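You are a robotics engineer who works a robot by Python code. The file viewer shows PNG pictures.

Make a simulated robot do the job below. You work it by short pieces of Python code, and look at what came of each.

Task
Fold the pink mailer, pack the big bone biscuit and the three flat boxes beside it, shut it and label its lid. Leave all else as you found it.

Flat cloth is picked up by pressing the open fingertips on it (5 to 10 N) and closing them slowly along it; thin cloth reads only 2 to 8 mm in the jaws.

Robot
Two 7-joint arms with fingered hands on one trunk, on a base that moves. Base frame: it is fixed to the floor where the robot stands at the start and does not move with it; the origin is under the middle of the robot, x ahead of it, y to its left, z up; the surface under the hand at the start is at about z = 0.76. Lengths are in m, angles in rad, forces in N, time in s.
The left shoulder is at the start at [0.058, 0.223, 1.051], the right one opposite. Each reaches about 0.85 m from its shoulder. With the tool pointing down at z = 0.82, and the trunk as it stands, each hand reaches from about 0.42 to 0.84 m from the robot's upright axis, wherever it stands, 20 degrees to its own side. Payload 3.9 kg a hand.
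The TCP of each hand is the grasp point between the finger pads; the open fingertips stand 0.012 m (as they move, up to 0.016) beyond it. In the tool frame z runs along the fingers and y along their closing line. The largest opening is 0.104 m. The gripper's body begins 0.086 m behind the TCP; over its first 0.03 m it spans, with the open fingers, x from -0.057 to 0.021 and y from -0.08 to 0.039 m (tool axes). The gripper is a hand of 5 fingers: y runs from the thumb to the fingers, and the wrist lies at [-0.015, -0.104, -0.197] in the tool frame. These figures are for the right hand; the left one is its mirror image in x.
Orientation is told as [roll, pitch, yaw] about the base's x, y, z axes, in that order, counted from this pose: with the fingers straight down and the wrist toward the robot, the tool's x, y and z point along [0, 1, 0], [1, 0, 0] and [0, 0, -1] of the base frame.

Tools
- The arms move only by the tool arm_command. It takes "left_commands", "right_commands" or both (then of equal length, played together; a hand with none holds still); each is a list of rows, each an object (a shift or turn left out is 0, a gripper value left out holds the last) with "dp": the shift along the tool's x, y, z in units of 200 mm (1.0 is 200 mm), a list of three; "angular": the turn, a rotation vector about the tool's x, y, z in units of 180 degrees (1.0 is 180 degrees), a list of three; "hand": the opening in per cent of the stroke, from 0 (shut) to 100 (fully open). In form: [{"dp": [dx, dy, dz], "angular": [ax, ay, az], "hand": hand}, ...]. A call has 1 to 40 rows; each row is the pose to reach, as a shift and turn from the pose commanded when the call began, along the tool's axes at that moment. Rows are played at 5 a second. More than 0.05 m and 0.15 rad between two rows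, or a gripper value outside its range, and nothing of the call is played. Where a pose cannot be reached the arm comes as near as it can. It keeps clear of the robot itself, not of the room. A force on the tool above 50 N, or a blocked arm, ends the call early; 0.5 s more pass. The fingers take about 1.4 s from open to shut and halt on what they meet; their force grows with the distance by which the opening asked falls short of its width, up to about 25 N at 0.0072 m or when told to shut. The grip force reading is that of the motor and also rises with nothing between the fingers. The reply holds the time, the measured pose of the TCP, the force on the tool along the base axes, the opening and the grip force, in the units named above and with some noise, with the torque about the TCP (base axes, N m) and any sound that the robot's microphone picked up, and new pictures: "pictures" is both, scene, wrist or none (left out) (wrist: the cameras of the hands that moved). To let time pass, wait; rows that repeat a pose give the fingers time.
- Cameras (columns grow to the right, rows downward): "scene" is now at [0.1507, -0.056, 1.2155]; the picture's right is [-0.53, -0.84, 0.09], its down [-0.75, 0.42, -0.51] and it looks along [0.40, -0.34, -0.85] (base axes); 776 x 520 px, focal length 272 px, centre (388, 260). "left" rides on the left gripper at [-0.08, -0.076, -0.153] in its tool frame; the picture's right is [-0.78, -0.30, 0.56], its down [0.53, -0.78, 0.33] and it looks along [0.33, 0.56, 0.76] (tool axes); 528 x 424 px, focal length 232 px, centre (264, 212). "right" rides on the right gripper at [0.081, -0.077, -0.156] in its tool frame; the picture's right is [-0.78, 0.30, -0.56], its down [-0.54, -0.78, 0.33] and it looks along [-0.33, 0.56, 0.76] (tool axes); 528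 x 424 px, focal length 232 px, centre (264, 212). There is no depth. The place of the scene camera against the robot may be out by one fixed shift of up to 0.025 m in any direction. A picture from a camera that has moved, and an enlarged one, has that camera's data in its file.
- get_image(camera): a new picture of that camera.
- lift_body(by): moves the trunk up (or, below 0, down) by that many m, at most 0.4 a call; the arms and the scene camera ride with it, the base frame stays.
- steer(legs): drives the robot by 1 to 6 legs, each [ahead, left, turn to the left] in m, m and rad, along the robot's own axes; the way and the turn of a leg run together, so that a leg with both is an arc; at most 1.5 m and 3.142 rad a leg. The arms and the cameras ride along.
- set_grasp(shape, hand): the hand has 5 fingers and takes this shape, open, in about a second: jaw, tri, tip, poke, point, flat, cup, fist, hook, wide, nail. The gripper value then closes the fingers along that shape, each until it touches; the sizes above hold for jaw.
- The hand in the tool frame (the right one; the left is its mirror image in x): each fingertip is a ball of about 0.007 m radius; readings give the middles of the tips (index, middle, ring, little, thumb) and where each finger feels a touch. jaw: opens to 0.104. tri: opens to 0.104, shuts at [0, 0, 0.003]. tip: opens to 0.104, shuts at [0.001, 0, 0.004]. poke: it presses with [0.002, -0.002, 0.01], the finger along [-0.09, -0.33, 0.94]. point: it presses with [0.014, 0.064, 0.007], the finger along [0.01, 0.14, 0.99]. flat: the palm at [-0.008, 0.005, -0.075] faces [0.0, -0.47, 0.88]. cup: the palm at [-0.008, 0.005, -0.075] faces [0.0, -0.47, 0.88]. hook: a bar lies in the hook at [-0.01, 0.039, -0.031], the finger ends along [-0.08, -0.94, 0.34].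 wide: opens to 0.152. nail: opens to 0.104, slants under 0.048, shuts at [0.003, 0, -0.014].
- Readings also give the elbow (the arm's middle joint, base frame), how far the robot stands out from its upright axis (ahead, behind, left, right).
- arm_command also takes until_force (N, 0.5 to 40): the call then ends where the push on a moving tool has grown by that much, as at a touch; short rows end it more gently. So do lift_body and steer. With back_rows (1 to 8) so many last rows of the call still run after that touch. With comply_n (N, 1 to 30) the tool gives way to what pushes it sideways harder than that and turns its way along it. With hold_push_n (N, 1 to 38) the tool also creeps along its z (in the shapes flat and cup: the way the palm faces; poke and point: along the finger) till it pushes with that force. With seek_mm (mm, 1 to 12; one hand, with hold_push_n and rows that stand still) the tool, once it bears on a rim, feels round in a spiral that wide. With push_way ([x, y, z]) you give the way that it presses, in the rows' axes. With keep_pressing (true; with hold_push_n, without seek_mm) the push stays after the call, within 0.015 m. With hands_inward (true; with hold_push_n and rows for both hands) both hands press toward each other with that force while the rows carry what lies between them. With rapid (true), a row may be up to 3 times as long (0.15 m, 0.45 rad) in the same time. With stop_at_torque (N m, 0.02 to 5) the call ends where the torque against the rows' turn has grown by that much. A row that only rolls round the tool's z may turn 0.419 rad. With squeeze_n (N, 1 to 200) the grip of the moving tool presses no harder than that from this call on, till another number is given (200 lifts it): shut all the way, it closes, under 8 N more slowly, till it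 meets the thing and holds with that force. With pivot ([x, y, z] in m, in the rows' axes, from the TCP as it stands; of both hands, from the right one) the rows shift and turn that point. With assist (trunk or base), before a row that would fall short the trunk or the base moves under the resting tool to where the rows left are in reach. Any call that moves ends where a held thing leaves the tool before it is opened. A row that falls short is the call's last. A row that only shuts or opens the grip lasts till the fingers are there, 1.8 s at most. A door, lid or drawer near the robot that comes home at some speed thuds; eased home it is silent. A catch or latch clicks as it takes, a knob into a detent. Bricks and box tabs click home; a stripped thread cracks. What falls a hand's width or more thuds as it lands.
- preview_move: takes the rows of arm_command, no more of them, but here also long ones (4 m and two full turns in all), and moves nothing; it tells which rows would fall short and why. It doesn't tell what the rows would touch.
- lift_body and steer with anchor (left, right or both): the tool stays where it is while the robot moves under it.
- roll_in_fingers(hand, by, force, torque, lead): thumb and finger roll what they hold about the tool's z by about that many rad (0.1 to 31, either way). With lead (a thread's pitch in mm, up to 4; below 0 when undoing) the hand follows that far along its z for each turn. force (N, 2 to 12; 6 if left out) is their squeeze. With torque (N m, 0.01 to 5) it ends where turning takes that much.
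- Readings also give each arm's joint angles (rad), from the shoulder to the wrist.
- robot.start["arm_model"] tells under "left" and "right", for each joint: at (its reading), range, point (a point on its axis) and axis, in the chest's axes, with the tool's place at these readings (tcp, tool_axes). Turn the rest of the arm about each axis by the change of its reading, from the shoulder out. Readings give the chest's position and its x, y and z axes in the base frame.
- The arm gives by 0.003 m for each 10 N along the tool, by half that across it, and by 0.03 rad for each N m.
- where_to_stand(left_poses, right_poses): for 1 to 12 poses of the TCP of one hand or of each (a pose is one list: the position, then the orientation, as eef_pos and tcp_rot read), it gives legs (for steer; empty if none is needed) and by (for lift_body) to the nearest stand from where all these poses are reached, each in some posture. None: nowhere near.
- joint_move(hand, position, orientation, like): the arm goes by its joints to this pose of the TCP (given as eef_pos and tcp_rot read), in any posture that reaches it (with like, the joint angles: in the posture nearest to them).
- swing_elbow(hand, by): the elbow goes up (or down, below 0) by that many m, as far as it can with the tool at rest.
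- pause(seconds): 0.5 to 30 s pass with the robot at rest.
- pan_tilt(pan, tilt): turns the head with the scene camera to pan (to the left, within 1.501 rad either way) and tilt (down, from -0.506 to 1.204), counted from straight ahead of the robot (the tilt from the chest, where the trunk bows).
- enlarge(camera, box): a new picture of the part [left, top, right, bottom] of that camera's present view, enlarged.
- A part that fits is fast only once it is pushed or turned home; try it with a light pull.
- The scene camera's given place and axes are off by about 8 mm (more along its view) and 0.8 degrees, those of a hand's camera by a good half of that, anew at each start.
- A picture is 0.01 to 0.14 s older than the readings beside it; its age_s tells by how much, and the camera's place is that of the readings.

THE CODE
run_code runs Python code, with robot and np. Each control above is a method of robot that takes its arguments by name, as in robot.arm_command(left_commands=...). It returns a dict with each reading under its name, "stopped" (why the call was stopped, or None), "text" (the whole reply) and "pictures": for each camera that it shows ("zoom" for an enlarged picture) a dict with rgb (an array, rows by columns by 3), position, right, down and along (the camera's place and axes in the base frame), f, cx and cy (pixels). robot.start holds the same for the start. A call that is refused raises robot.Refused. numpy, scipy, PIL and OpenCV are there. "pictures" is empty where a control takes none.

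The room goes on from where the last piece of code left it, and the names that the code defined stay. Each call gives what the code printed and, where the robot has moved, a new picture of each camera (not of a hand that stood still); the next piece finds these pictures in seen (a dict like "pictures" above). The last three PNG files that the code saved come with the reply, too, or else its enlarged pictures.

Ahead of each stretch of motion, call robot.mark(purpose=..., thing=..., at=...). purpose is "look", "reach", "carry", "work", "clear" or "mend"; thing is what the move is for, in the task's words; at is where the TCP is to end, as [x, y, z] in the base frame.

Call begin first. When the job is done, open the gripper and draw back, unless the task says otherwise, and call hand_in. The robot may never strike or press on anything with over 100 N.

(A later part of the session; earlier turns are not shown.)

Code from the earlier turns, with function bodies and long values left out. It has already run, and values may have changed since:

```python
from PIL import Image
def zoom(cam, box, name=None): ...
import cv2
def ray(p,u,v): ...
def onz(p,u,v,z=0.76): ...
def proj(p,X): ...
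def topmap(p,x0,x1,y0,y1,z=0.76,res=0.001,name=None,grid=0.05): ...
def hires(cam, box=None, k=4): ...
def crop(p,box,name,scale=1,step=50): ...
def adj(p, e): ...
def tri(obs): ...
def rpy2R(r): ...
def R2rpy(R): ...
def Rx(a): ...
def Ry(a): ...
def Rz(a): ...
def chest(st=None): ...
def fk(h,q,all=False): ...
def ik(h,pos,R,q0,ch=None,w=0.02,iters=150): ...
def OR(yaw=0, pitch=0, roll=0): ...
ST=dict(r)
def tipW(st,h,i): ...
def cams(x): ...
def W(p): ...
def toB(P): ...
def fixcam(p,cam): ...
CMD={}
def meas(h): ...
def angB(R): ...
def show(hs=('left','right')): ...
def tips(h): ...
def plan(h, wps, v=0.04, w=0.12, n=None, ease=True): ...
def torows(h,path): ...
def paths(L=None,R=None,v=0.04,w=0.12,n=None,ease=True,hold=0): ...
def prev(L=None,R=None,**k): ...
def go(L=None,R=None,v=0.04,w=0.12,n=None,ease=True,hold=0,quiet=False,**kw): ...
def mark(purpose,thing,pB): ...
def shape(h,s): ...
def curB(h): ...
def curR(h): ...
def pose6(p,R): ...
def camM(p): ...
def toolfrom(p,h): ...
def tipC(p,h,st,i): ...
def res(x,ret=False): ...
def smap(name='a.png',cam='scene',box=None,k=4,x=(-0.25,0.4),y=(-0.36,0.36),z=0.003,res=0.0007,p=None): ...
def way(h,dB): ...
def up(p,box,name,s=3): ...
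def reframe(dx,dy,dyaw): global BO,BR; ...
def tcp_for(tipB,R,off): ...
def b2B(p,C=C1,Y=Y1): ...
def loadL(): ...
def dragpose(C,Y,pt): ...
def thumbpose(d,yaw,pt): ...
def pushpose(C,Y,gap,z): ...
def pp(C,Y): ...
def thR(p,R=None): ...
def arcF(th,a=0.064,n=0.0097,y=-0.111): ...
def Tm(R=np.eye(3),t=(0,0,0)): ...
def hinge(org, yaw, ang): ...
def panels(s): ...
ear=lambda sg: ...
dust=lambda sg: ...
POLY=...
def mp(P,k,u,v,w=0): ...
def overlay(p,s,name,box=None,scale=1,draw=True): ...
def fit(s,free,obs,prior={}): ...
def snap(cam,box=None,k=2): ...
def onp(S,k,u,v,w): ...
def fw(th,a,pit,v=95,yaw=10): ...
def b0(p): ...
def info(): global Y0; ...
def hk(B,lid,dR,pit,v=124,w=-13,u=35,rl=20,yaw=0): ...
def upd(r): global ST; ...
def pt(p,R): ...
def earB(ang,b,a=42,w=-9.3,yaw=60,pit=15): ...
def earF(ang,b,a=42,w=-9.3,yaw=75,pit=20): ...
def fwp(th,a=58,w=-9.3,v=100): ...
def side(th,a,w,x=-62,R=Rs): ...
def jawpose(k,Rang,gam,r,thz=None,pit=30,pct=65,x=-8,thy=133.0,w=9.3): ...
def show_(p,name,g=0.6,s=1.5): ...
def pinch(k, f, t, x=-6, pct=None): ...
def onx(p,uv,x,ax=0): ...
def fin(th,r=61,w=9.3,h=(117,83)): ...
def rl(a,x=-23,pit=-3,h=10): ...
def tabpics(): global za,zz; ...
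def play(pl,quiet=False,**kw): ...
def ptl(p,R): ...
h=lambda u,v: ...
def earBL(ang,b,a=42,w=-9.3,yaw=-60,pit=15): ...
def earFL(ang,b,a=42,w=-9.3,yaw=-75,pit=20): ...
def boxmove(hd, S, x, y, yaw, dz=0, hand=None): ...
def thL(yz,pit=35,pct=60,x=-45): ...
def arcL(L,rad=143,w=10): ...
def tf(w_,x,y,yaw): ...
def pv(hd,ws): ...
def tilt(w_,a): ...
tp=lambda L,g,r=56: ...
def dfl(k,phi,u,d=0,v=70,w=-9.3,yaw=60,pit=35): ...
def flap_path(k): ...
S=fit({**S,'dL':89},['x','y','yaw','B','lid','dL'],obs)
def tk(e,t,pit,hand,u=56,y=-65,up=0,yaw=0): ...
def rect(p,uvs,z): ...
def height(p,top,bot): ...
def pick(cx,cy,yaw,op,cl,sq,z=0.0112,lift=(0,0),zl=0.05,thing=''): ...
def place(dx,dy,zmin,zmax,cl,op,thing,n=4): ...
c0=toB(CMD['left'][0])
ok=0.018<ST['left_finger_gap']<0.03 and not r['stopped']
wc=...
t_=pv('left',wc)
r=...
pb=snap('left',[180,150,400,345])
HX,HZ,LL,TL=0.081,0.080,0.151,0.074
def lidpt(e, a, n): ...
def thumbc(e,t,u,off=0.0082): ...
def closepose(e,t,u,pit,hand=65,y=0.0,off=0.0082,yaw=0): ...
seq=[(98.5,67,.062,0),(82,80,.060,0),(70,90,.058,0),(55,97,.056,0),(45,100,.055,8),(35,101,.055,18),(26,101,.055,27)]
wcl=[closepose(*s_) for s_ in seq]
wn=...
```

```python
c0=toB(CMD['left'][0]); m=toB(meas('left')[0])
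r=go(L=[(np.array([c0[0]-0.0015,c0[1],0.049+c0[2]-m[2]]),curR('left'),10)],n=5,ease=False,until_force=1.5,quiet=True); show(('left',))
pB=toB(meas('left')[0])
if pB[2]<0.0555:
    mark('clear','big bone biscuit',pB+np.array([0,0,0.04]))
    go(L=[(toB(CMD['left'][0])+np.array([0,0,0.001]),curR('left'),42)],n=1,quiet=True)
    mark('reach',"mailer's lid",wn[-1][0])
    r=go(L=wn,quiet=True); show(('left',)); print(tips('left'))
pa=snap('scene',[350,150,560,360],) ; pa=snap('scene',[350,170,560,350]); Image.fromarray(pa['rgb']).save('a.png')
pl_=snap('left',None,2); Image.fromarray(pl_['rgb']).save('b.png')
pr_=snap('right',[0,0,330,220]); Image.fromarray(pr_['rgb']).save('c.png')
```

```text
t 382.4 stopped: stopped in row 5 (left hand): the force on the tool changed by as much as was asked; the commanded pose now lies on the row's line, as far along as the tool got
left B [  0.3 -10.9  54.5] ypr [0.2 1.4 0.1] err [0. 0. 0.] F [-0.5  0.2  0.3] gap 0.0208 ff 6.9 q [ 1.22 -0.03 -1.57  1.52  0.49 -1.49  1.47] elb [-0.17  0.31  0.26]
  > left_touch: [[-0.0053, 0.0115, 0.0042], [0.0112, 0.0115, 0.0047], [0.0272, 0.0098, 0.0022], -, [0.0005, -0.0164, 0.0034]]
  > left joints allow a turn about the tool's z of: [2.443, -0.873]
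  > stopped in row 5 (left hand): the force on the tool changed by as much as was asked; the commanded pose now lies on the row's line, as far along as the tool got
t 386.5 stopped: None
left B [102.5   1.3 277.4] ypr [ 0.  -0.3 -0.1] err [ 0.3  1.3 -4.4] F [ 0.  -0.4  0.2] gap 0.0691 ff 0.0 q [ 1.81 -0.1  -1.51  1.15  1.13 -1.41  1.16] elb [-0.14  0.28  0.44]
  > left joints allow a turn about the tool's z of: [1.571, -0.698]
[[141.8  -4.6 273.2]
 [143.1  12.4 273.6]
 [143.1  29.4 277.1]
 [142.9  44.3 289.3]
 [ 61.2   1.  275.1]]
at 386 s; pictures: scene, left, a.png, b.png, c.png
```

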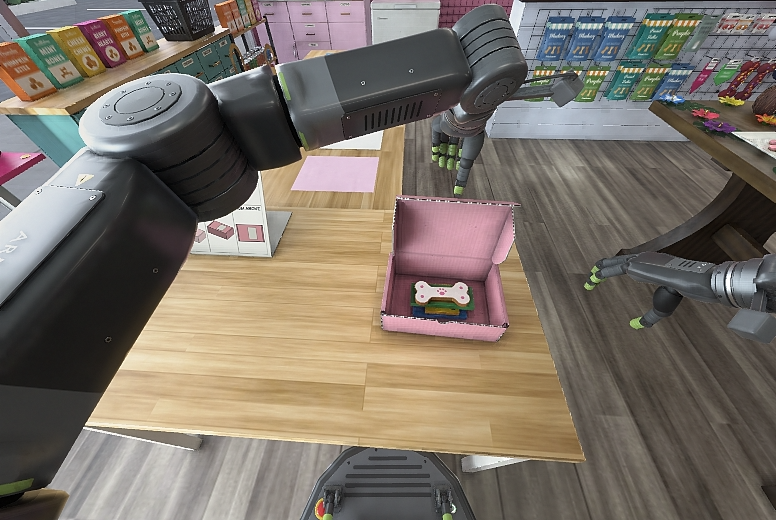

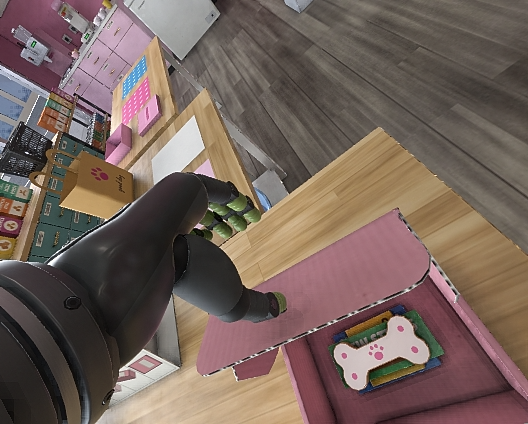

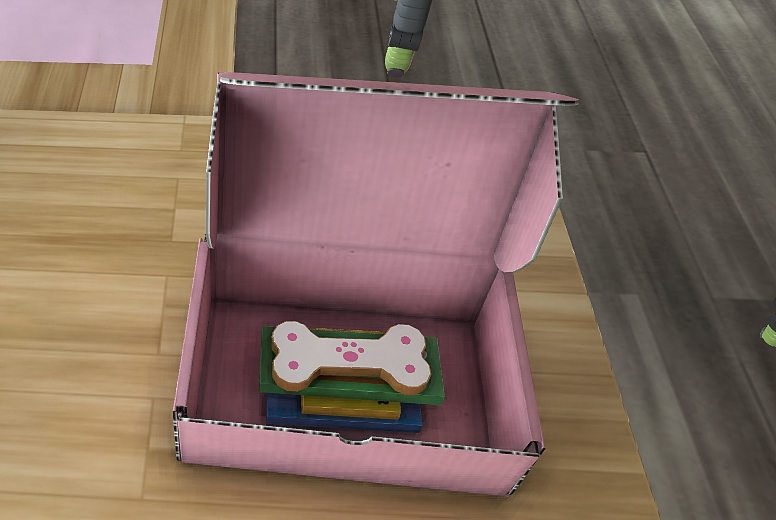

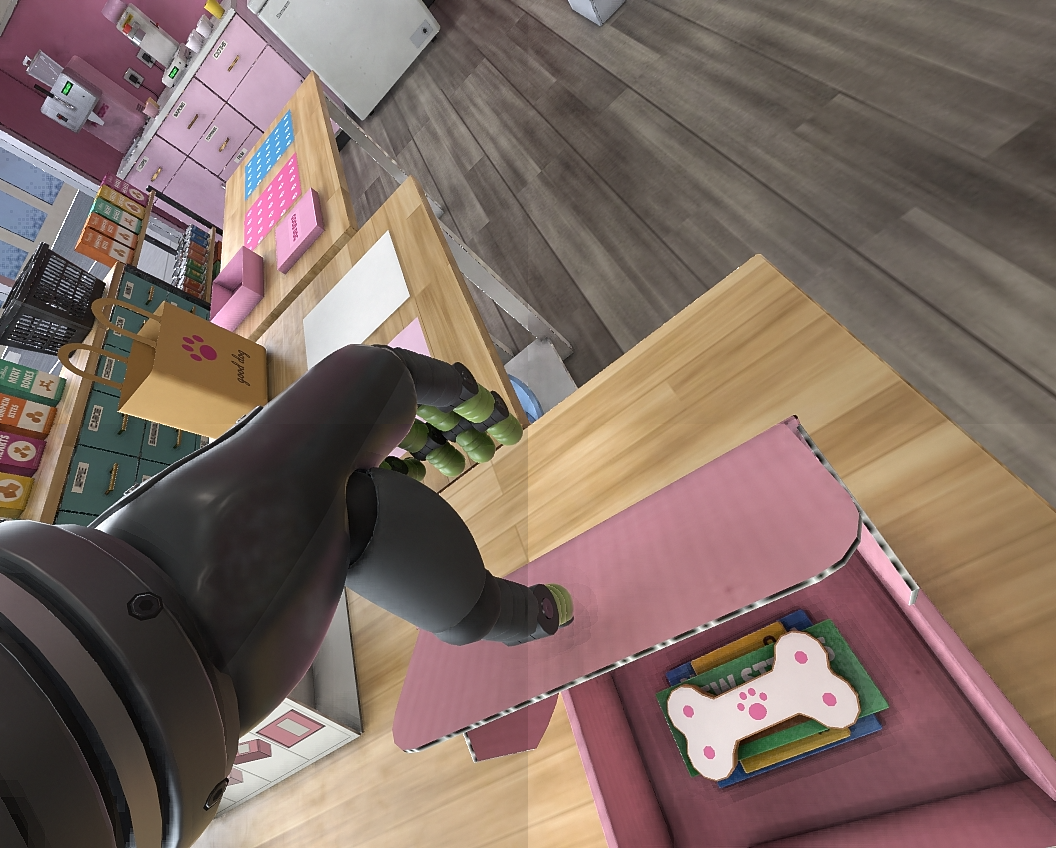

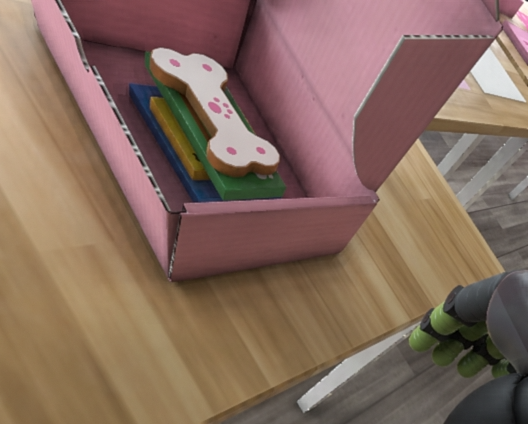

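```python
pa=snap('scene',[365,185,535,350]); overlay(pa,S,'a.png',scale=2)
pb=snap('left',[185,190,528,424]); overlay(pb,S,'b.png',scale=2)
pc=snap('right',[10,0,330,200]); overlay(pc,S,'c.png',scale=2)
```

```text
at 386 s; pictures: a.png, b.png, c.png
```

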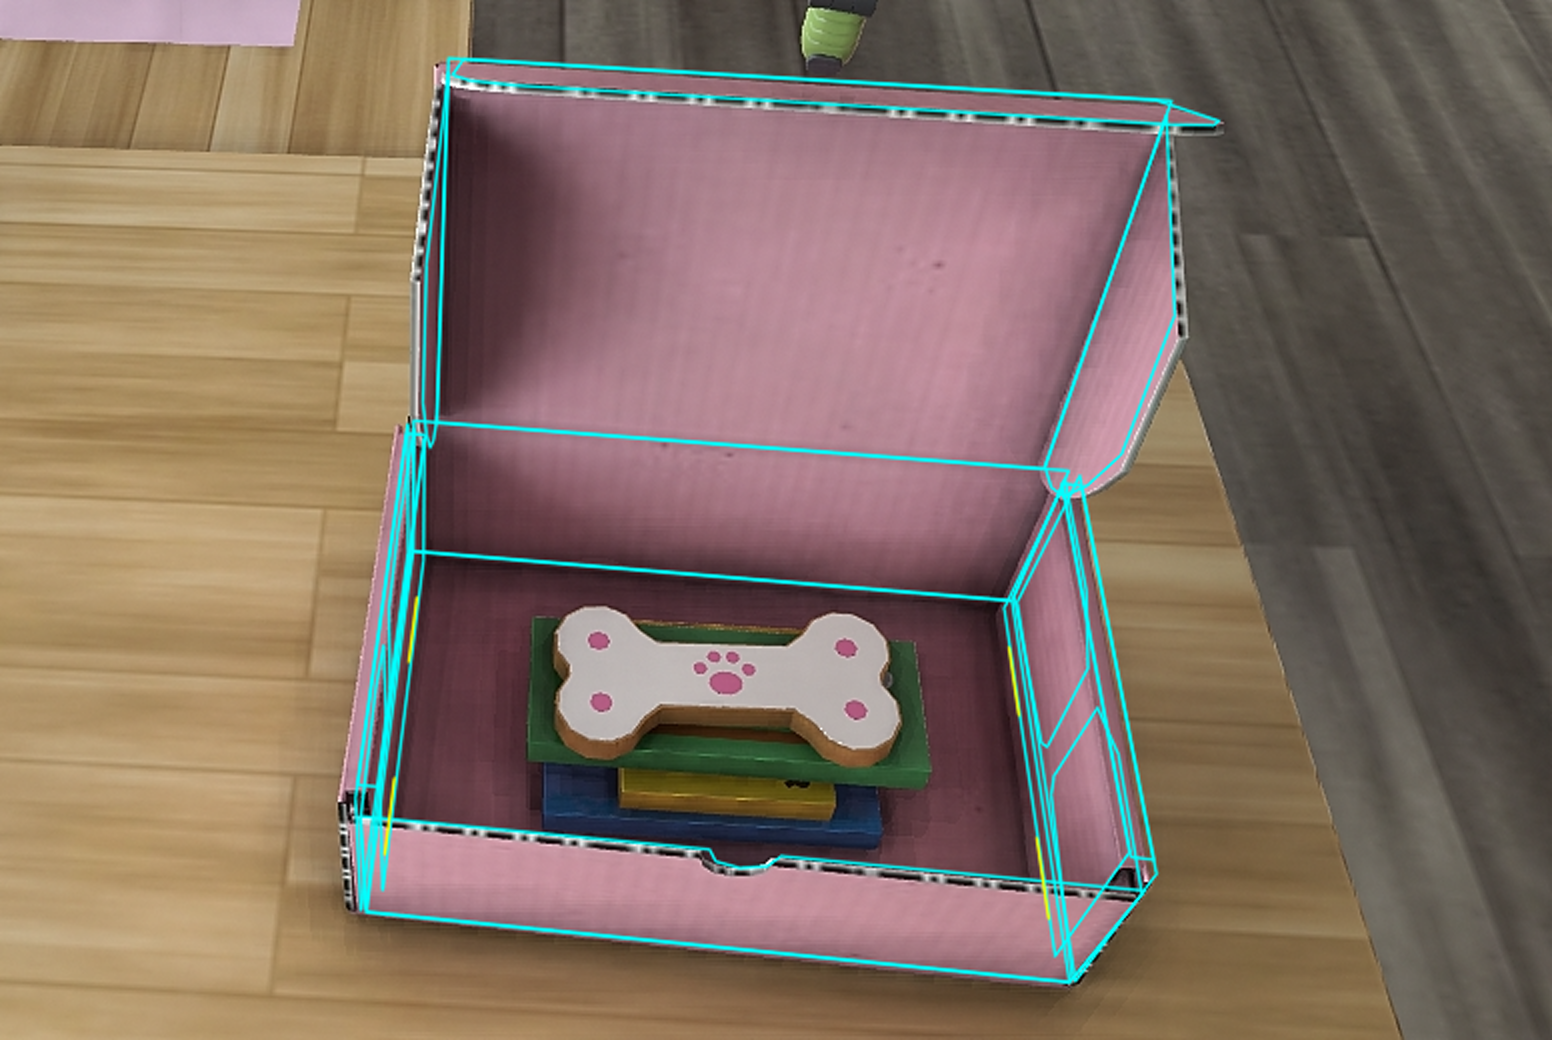

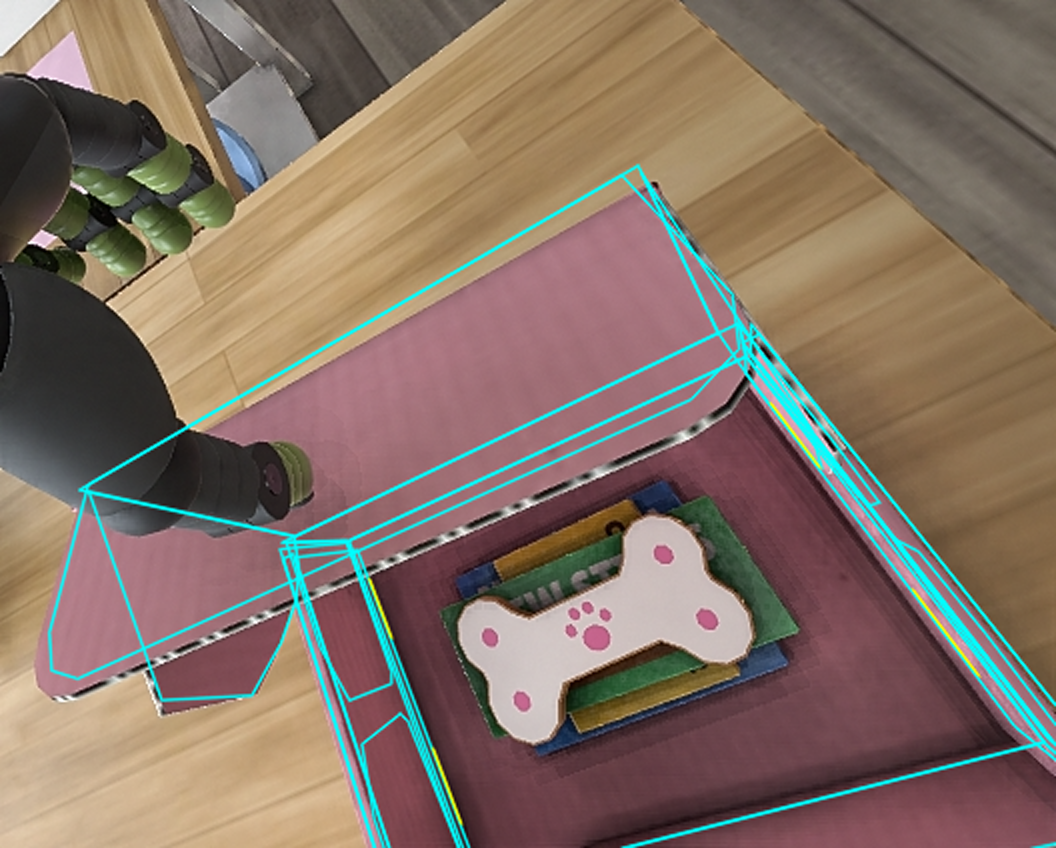

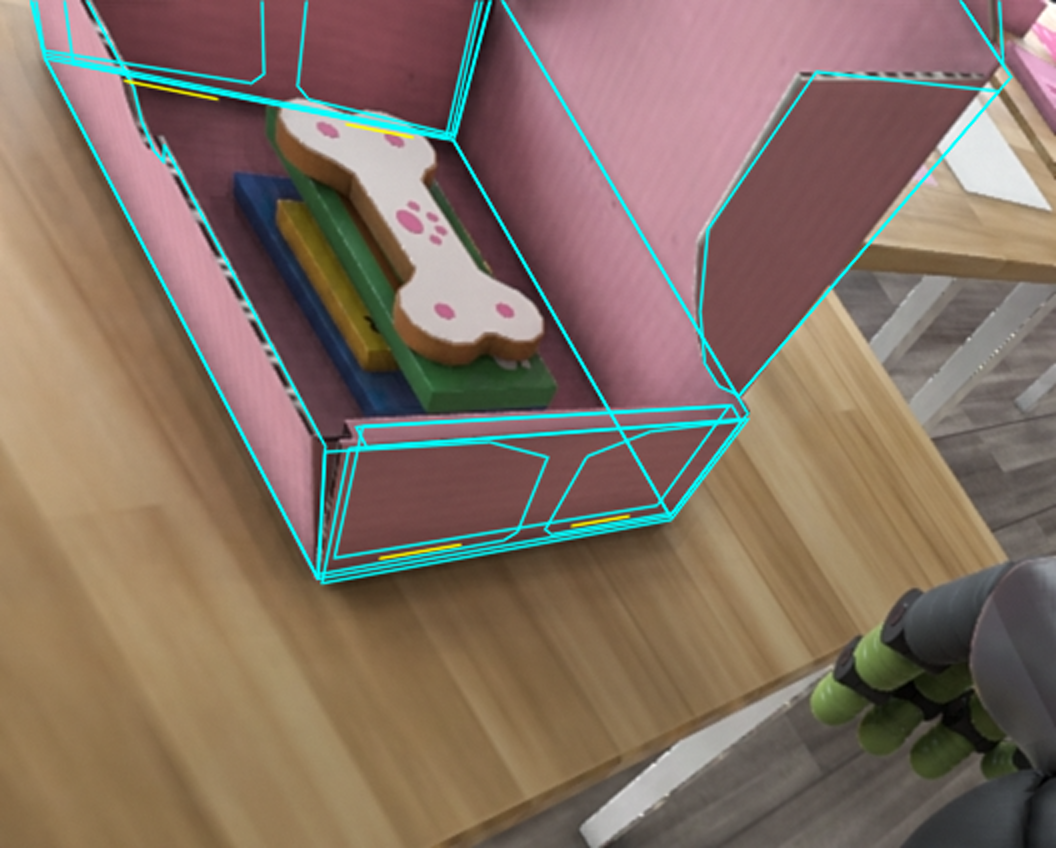

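```python
q1=snap('left',[380,195,490,330]); Image.fromarray(cv2.resize(q1['rgb'],None,fx=2,fy=2,interpolation=cv2.INTER_CUBIC)).save('a.png')
q2=snap('scene',[350,192,430,340]); Image.fromarray(cv2.resize(q2['rgb'],None,fx=2,fy=2,interpolation=cv2.INTER_CUBIC)).save('b.png')
q3=snap('left',[185,300,330,424]); Image.fromarray(cv2.resize(q3['rgb'],None,fx=2,fy=2,interpolation=cv2.INTER_CUBIC)).save('c.png')
print(1000*toB(q1['position']),1000*toB(q2['position']),1000*toB(pc['position']))
```

```text
[ 20.1954 -89.6327 440.634 ] [-348.6658   75.7897  562.6209] [-166.6527 -279.3144  292.5399]
at 386 s; pictures: a.png, b.png, c.png
```

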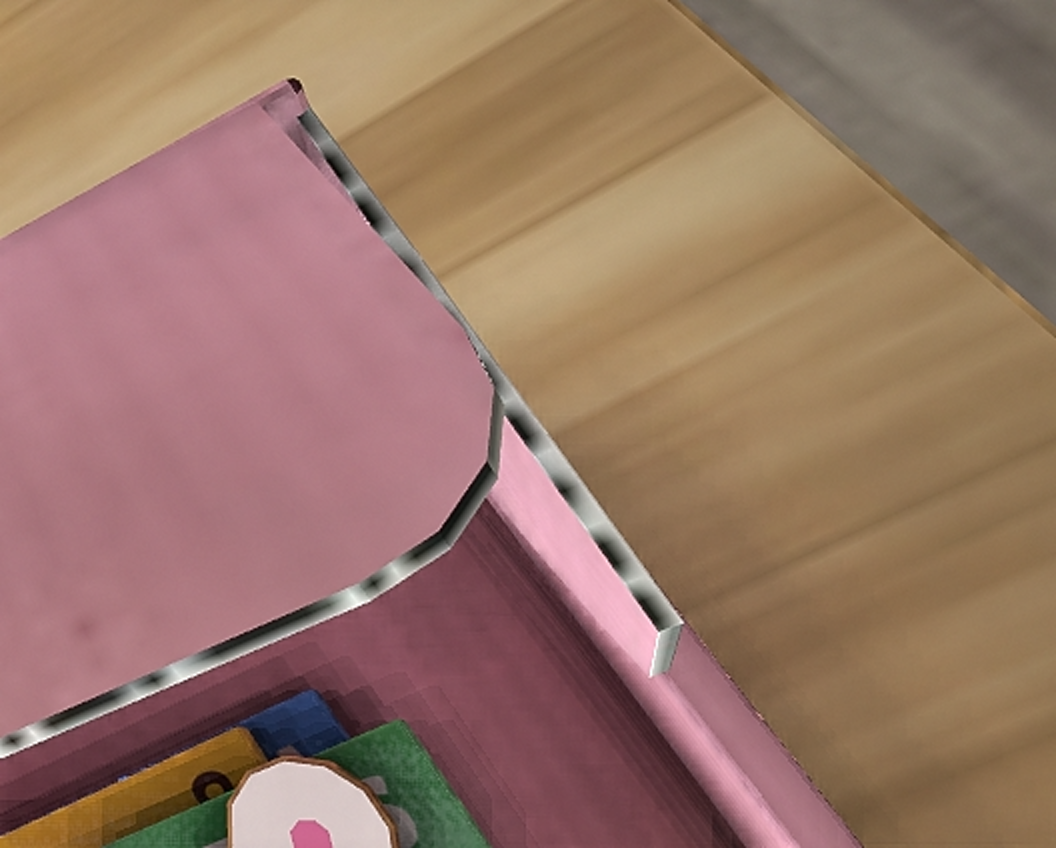

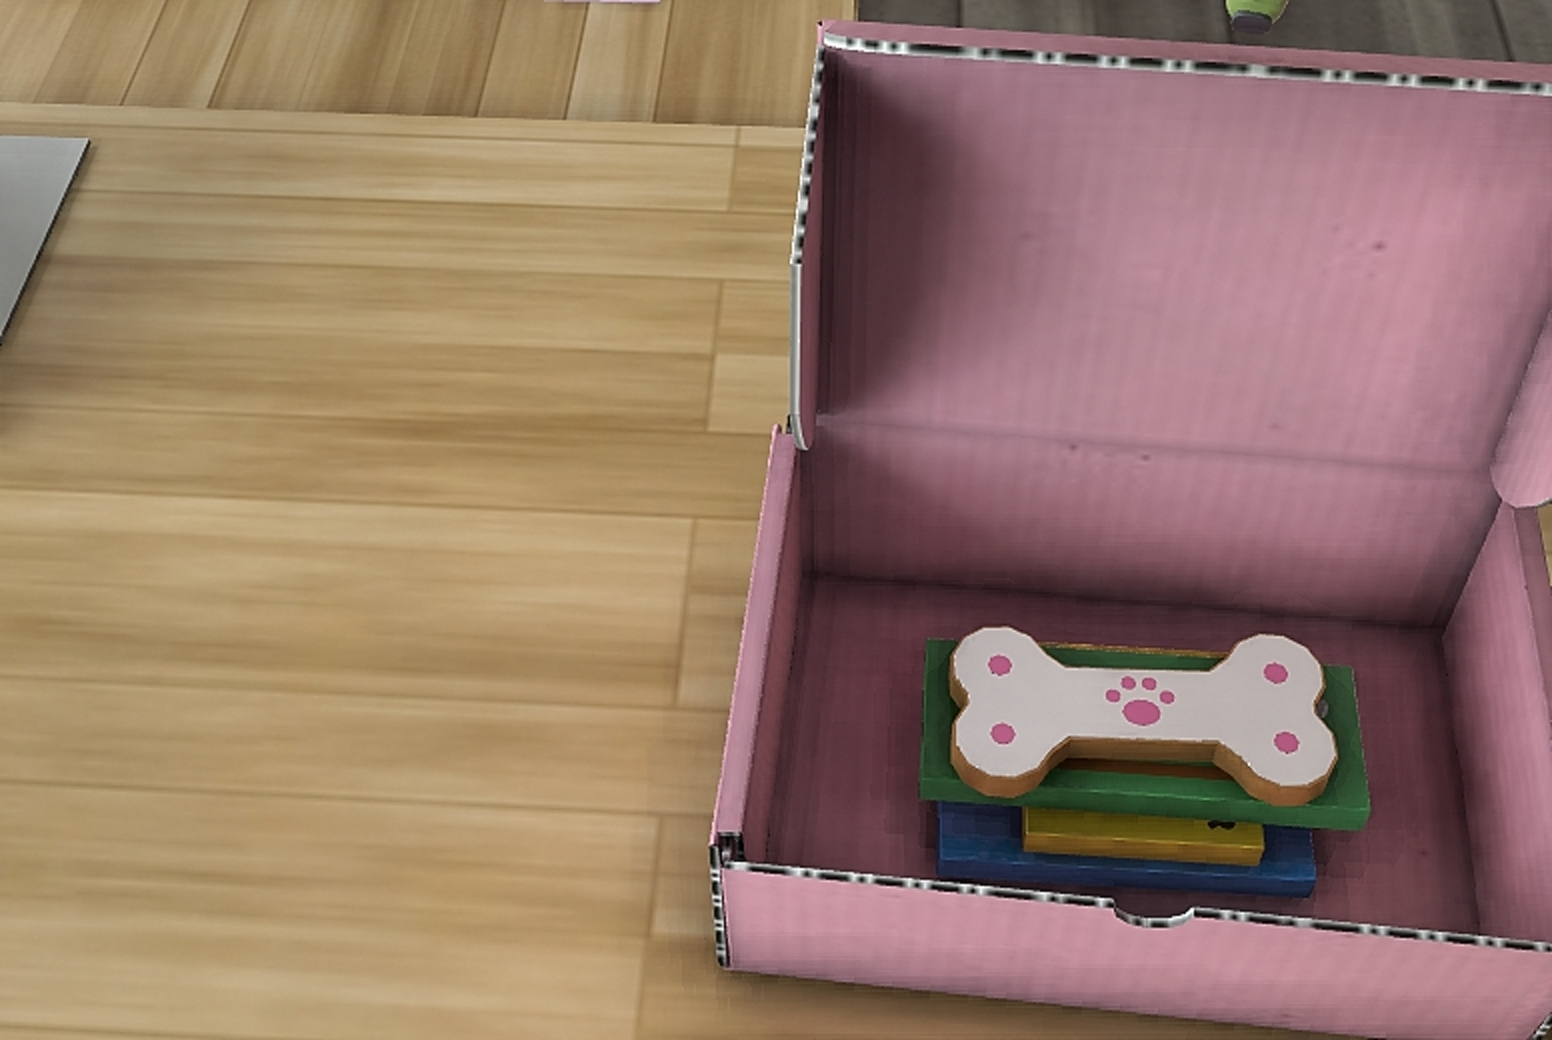

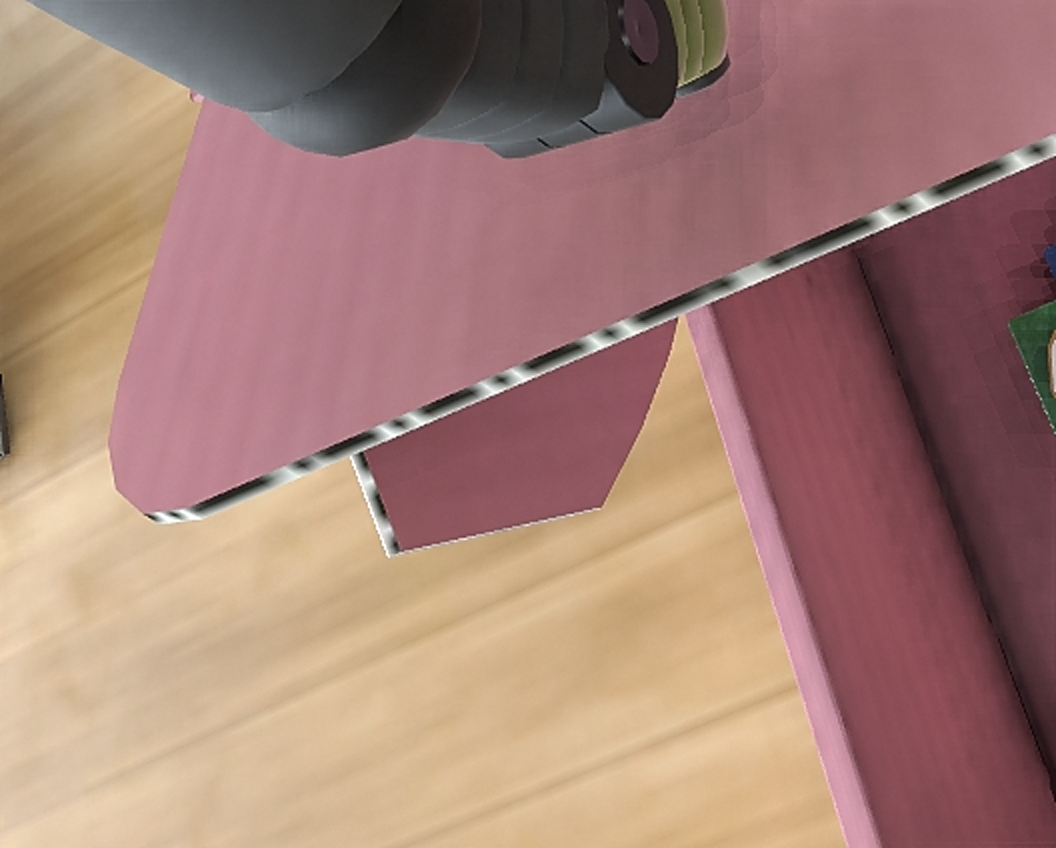

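```python
hh=lambda u,v:(u/2,v/2)
obs=[(q1,[(('lid',151,-111.8),hh(293,86)),(('dR',69,119),hh(671,625)),(('dR',69,65.5),hh(660,672)),(('tuck',74,-88),hh(365,596)),(('tuck',55,-107),hh(498,392))]),
     (q3,[(('dL',69,-119),hh(393,552)),(('dL',69,-65.5),hh(601,508)),(('tuck',74,88),hh(197,513))]),
     (pa,[(('lid',151,111.8),hh(438,68)),(('dL',69,-119),hh(416,281)),(('dR',69,119),hh(1185,337)),(('dR',69,65.5),hh(1127,472)),(('F',76.2,120.5),hh(352,820)),(('F',76.2,-120.5),hh(1137,897)),(('F',0,120.5),hh(358,910)),(('F',0,-120.5),hh(1072,984)),(('F',76.2,11),hh(703,852)),(('F',76.2,-11),hh(779,859))]),
     (pc,[(('dR',69,119),hh(800,75)),(('dR',69,65.5),hh(698,238)),(('F',76.2,-120.5),hh(322,440)),(('F',0,-120.5),hh(322,580))])]
S1=fit(S,['x','y','yaw','lid','tuck','dR','dL','F'],obs)
overlay(q1,S1,'a.png',scale=2); overlay(q2,S1,'b.png',scale=2,box=(330,0,776,520)); overlay(q3,S1,'c.png',scale=2)
```

```text
{'x': np.float64(3.9), 'y': np.float64(-0.3), 'yaw': np.float64(-0.7), 'lid': np.float64(-2.7), 'tuck': np.float64(62.2), 'dR': np.float64(91.3), 'dL': np.float64(88.0), 'F': np.float64(221.0)} res [1, 1, -2, 0, -1, 0, 29, 0, -2, -14, 2, -5, -8, -3, -1, 6, 5, -2, -1, 0, -2, 2, -1, -1, 381, 38, -439, -45, 410, 36, -414, -52, 9, 2, -69, -6, -4, 17, 3, 11, -111, -324, -336, -681]
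at 386 s; pictures: a.png, b.png, c.png
```

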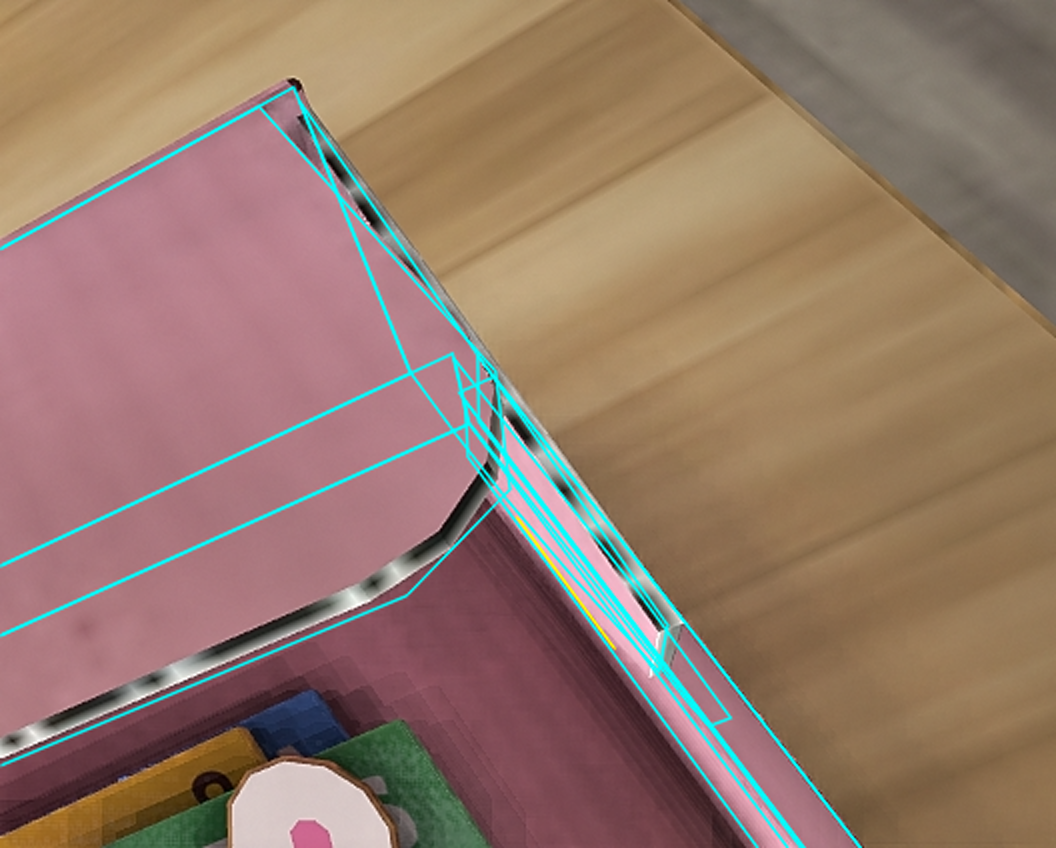

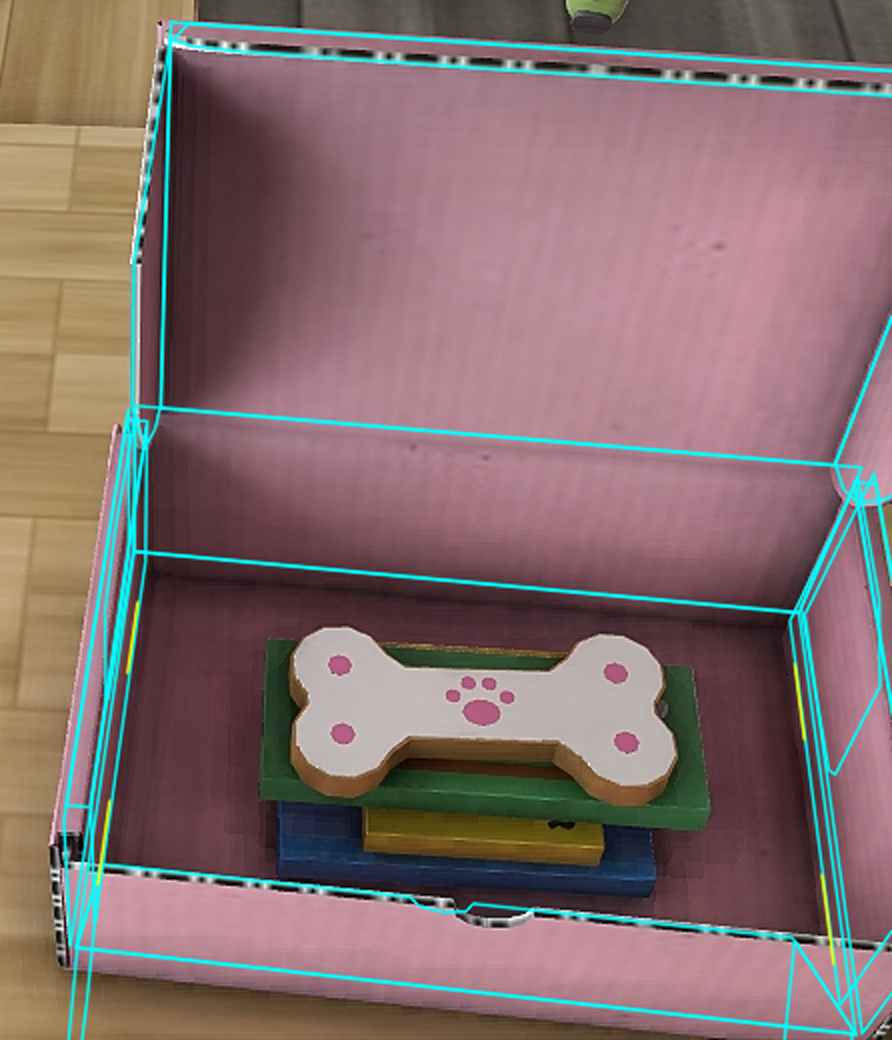

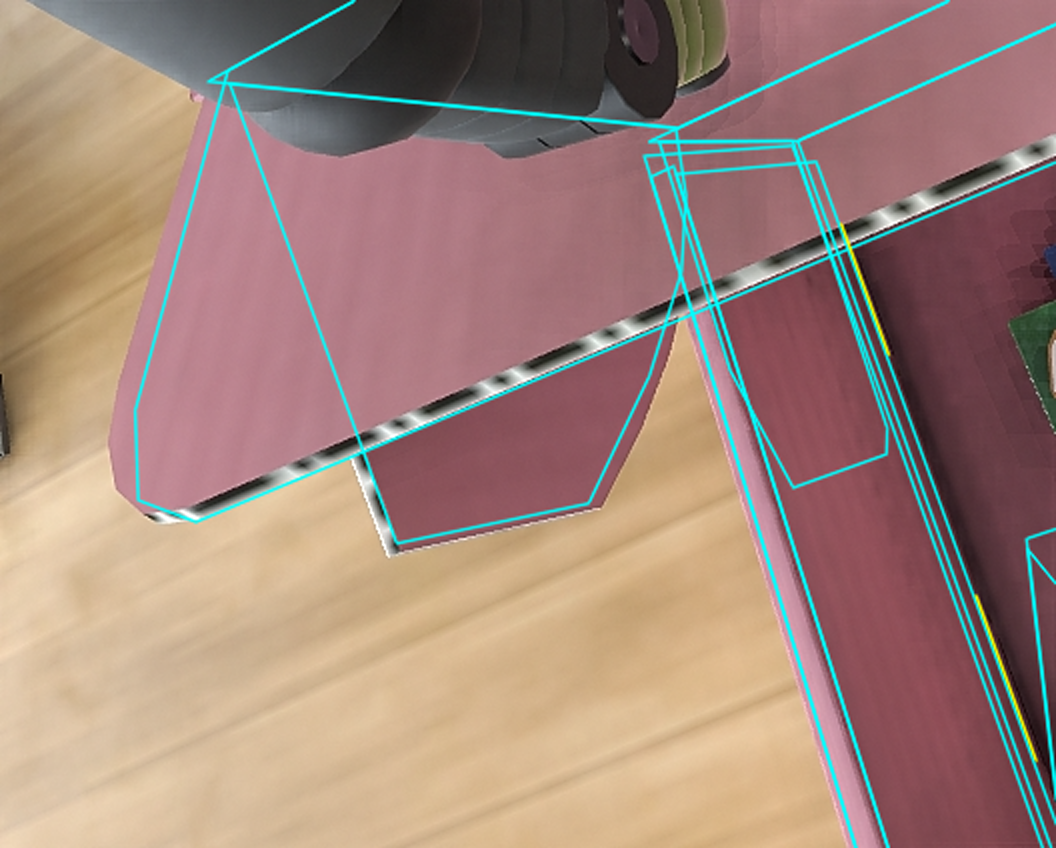

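```python
obs=[(q1,[(('lid',151,-111.8),hh(293,86)),(('dR',69,119),hh(671,625)),(('dR',69,65.5),hh(660,672)),(('tuck',55,-107),hh(498,392))]),
     (q3,[(('dL',69,-119),hh(393,552)),(('dL',69,-65.5),hh(601,508)),(('lid',151,111.8),hh(195,97))]),
     (pa,[(('lid',151,111.8),hh(438,68)),(('dL',69,-119),hh(416,281)),(('dR',69,119),hh(1185,337)),(('dR',69,65.5),hh(1127,472)),(('F',76.2,-120.5),hh(352,820)),(('F',76.2,120.5),hh(1137,897)),(('F',0,-120.5),hh(358,910)),(('F',0,120.5),hh(1072,984)),(('F',76.2,-11),hh(703,852)),(('F',76.2,11),hh(779,859))]),
     (pc,[(('dR',69,119),hh(800,75)),(('dR',69,65.5),hh(698,238)),(('F',76.2,120.5),hh(322,440)),(('F',0,120.5),hh(322,580))])]
S1=fit(S,['x','y','yaw','lid','tuck','dR','dL','F'],obs)
T=lambda *a: np.round(1000*toB(tri(list(a))),1)
print('lidL',T((q3,hh(195,97)),(pa,hh(438,68))))
print('lidR',T((q1,hh(293,86)),(pa,hh(1168,103)),(pc,hh(1000,62))))
print('dL a',T((q3,hh(393,552)),(q2,hh(797,262))),'dL b',T((q3,hh(601,508)),(q2,hh(796,414))))
print('dR a',T((q1,hh(671,625)),(pa,hh(1185,337)),(pc,hh(800,75))),'dR b',T((q1,hh(660,672)),(pa,hh(1127,472)),(pc,hh(698,238))))
print('F topR',T((pa,hh(1137,897)),(pc,hh(322,440))),'notch',T((pa,hh(779,859)),(pc,hh(163,140))))
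for nm,p_,uv in [('Lin back',q2,hh(795,450)),('Lin front',q2,hh(742,832)),('Lout front',q2,hh(712,840)),('Lin',q3,hh(712,305)),('Lin',q3,hh(880,846)),('Lout',q3,hh(686,315)),('Lout',q3,hh(846,846)),('Rin',q1,hh(670,680)),('Rin',q1,hh(797,846)),('Rout',q1,hh(684,625)),('Rout',q1,hh(862,846))]:
    print(nm,np.round(1000*toB(onz(p_,*uv,0.842)),1))
```

```text
{'x': np.float64(0.5), 'y': np.float64(-0.2), 'yaw': np.float64(-0.2), 'lid': np.float64(-3.9), 'tuck': np.float64(67.6), 'dR': np.float64(91.4), 'dL': np.float64(89.6), 'F': np.float64(85.5)} res [-6, 1, -5, 0, 1, 4, 1, -1, 6, 3, -3, 8, 7, -4, 3, 0, 1, 1, -2, 0, -1, -2, 2, -3, 2, -3, 3, -2, -5, -3, 1, -1, -2, -1, -1, 10, 1, 5, -3, 2, -3, -7]
lidL [ 97.2 113.3 231.1]
lidR [  96.8 -111.6  232.1]
dL a [ 26.6 112.9 206. ] dL b [ 22.4 112.5 149.2]
dR a [  24.1 -110.6  206.9] dR b [  19.8 -110.3  152.4]
F topR [ -86.2 -119.7   77.5] notch [-86.  -11.7  79. ]
Lin back [ 66.6 117.1  82. ]
Lin front [-78.1 117.6  82. ]
Lout front [-81.6 125.7  82. ]
Lin [ 50.9 115.6  82. ]
Lin [-44.3 117.1  82. ]
Lout [ 51.1 122.9  82. ]
Lout [-43.  124.4  82. ]
Rin [  19.2 -116.4   82. ]
Rin [  -9.2 -116.2   82. ]
Rout [  26.2 -123.9   82. ]
Rout [ -12.1 -124.2   82. ]
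at 386 s; pictures: none, as the robot has not moved
```

```python
S=S1; HX,HZ,LL=0.082,0.080,0.152
def cp(e,t,u,pit,dz=0,hand=65,off=0.0082,dx=0):
    p_,R_,g_=closepose(e,t,u,pit,hand,0.0,off); return (p_+np.array([dx,0,dz]),R_,g_)
w1=[cp(95.4,67.6,.062,0,0.0044,off=0.014),cp(95.4,67.6,.062,0,0.0044),cp(88,74,.061,0,0.004),cp(80,80,.060,0,0.003),cp(70,88,.058,0,0.002),cp(58,94,.057,0,0.001)]
for w_ in w1: print(np.round(1000*w_[0],1))
mark('work',"mailer's lid",w1[-1][0])
r=go(L=w1,v=0.014,quiet=True); show(('left',)); print(tips('left'))
pa=snap('scene',[365,185,535,350]); pb=snap('left',[185,150,528,424]); pc=snap('right',[10,0,330,200])
s_=dict(S); s_['lid']=180-S['B']-58; s_['tuck']=94
overlay(pa,s_,'a.png',scale=1.5);overlay(pb,s_,'b.png',scale=2,draw=False); overlay(pc,s_,'c.png',scale=2)
```

```text
[ 89.3   0.  280. ]
[ 86.6   0.  274.9]
[ 60.8   0.  261.6]
[ 36.9   0.  243.9]
[ 13.6   0.  217.7]
[ -8.2   0.  186. ]
t 389.8 stopped: None
left B [ -9.1  -0.  185.4] ypr [ 0.2 -0.5 -0.1] err [-0.9 -0.  -0.6] F [-1.5  1.4  3.5] gap 0.0698 ff 0.2 q [ 1.68  0.   -1.62  1.67  0.97 -1.51  1.58] elb [-0.14  0.32  0.4 ]
  > left_touch: [-, -, -, -, [0.0005, -0.0391, 0.0078]]
  > left joints allow a turn about the tool's z of: [2.793, -1.222]
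[[ 30.3  -5.8 181.1]
 [ 31.5  11.2 181.5]
 [ 31.4  28.2 184.9]
 [ 31.2  43.  197.1]
 [-52.1  -0.  182.6]]
at 390 s; pictures: scene, left, a.png, b.png, c.png
```

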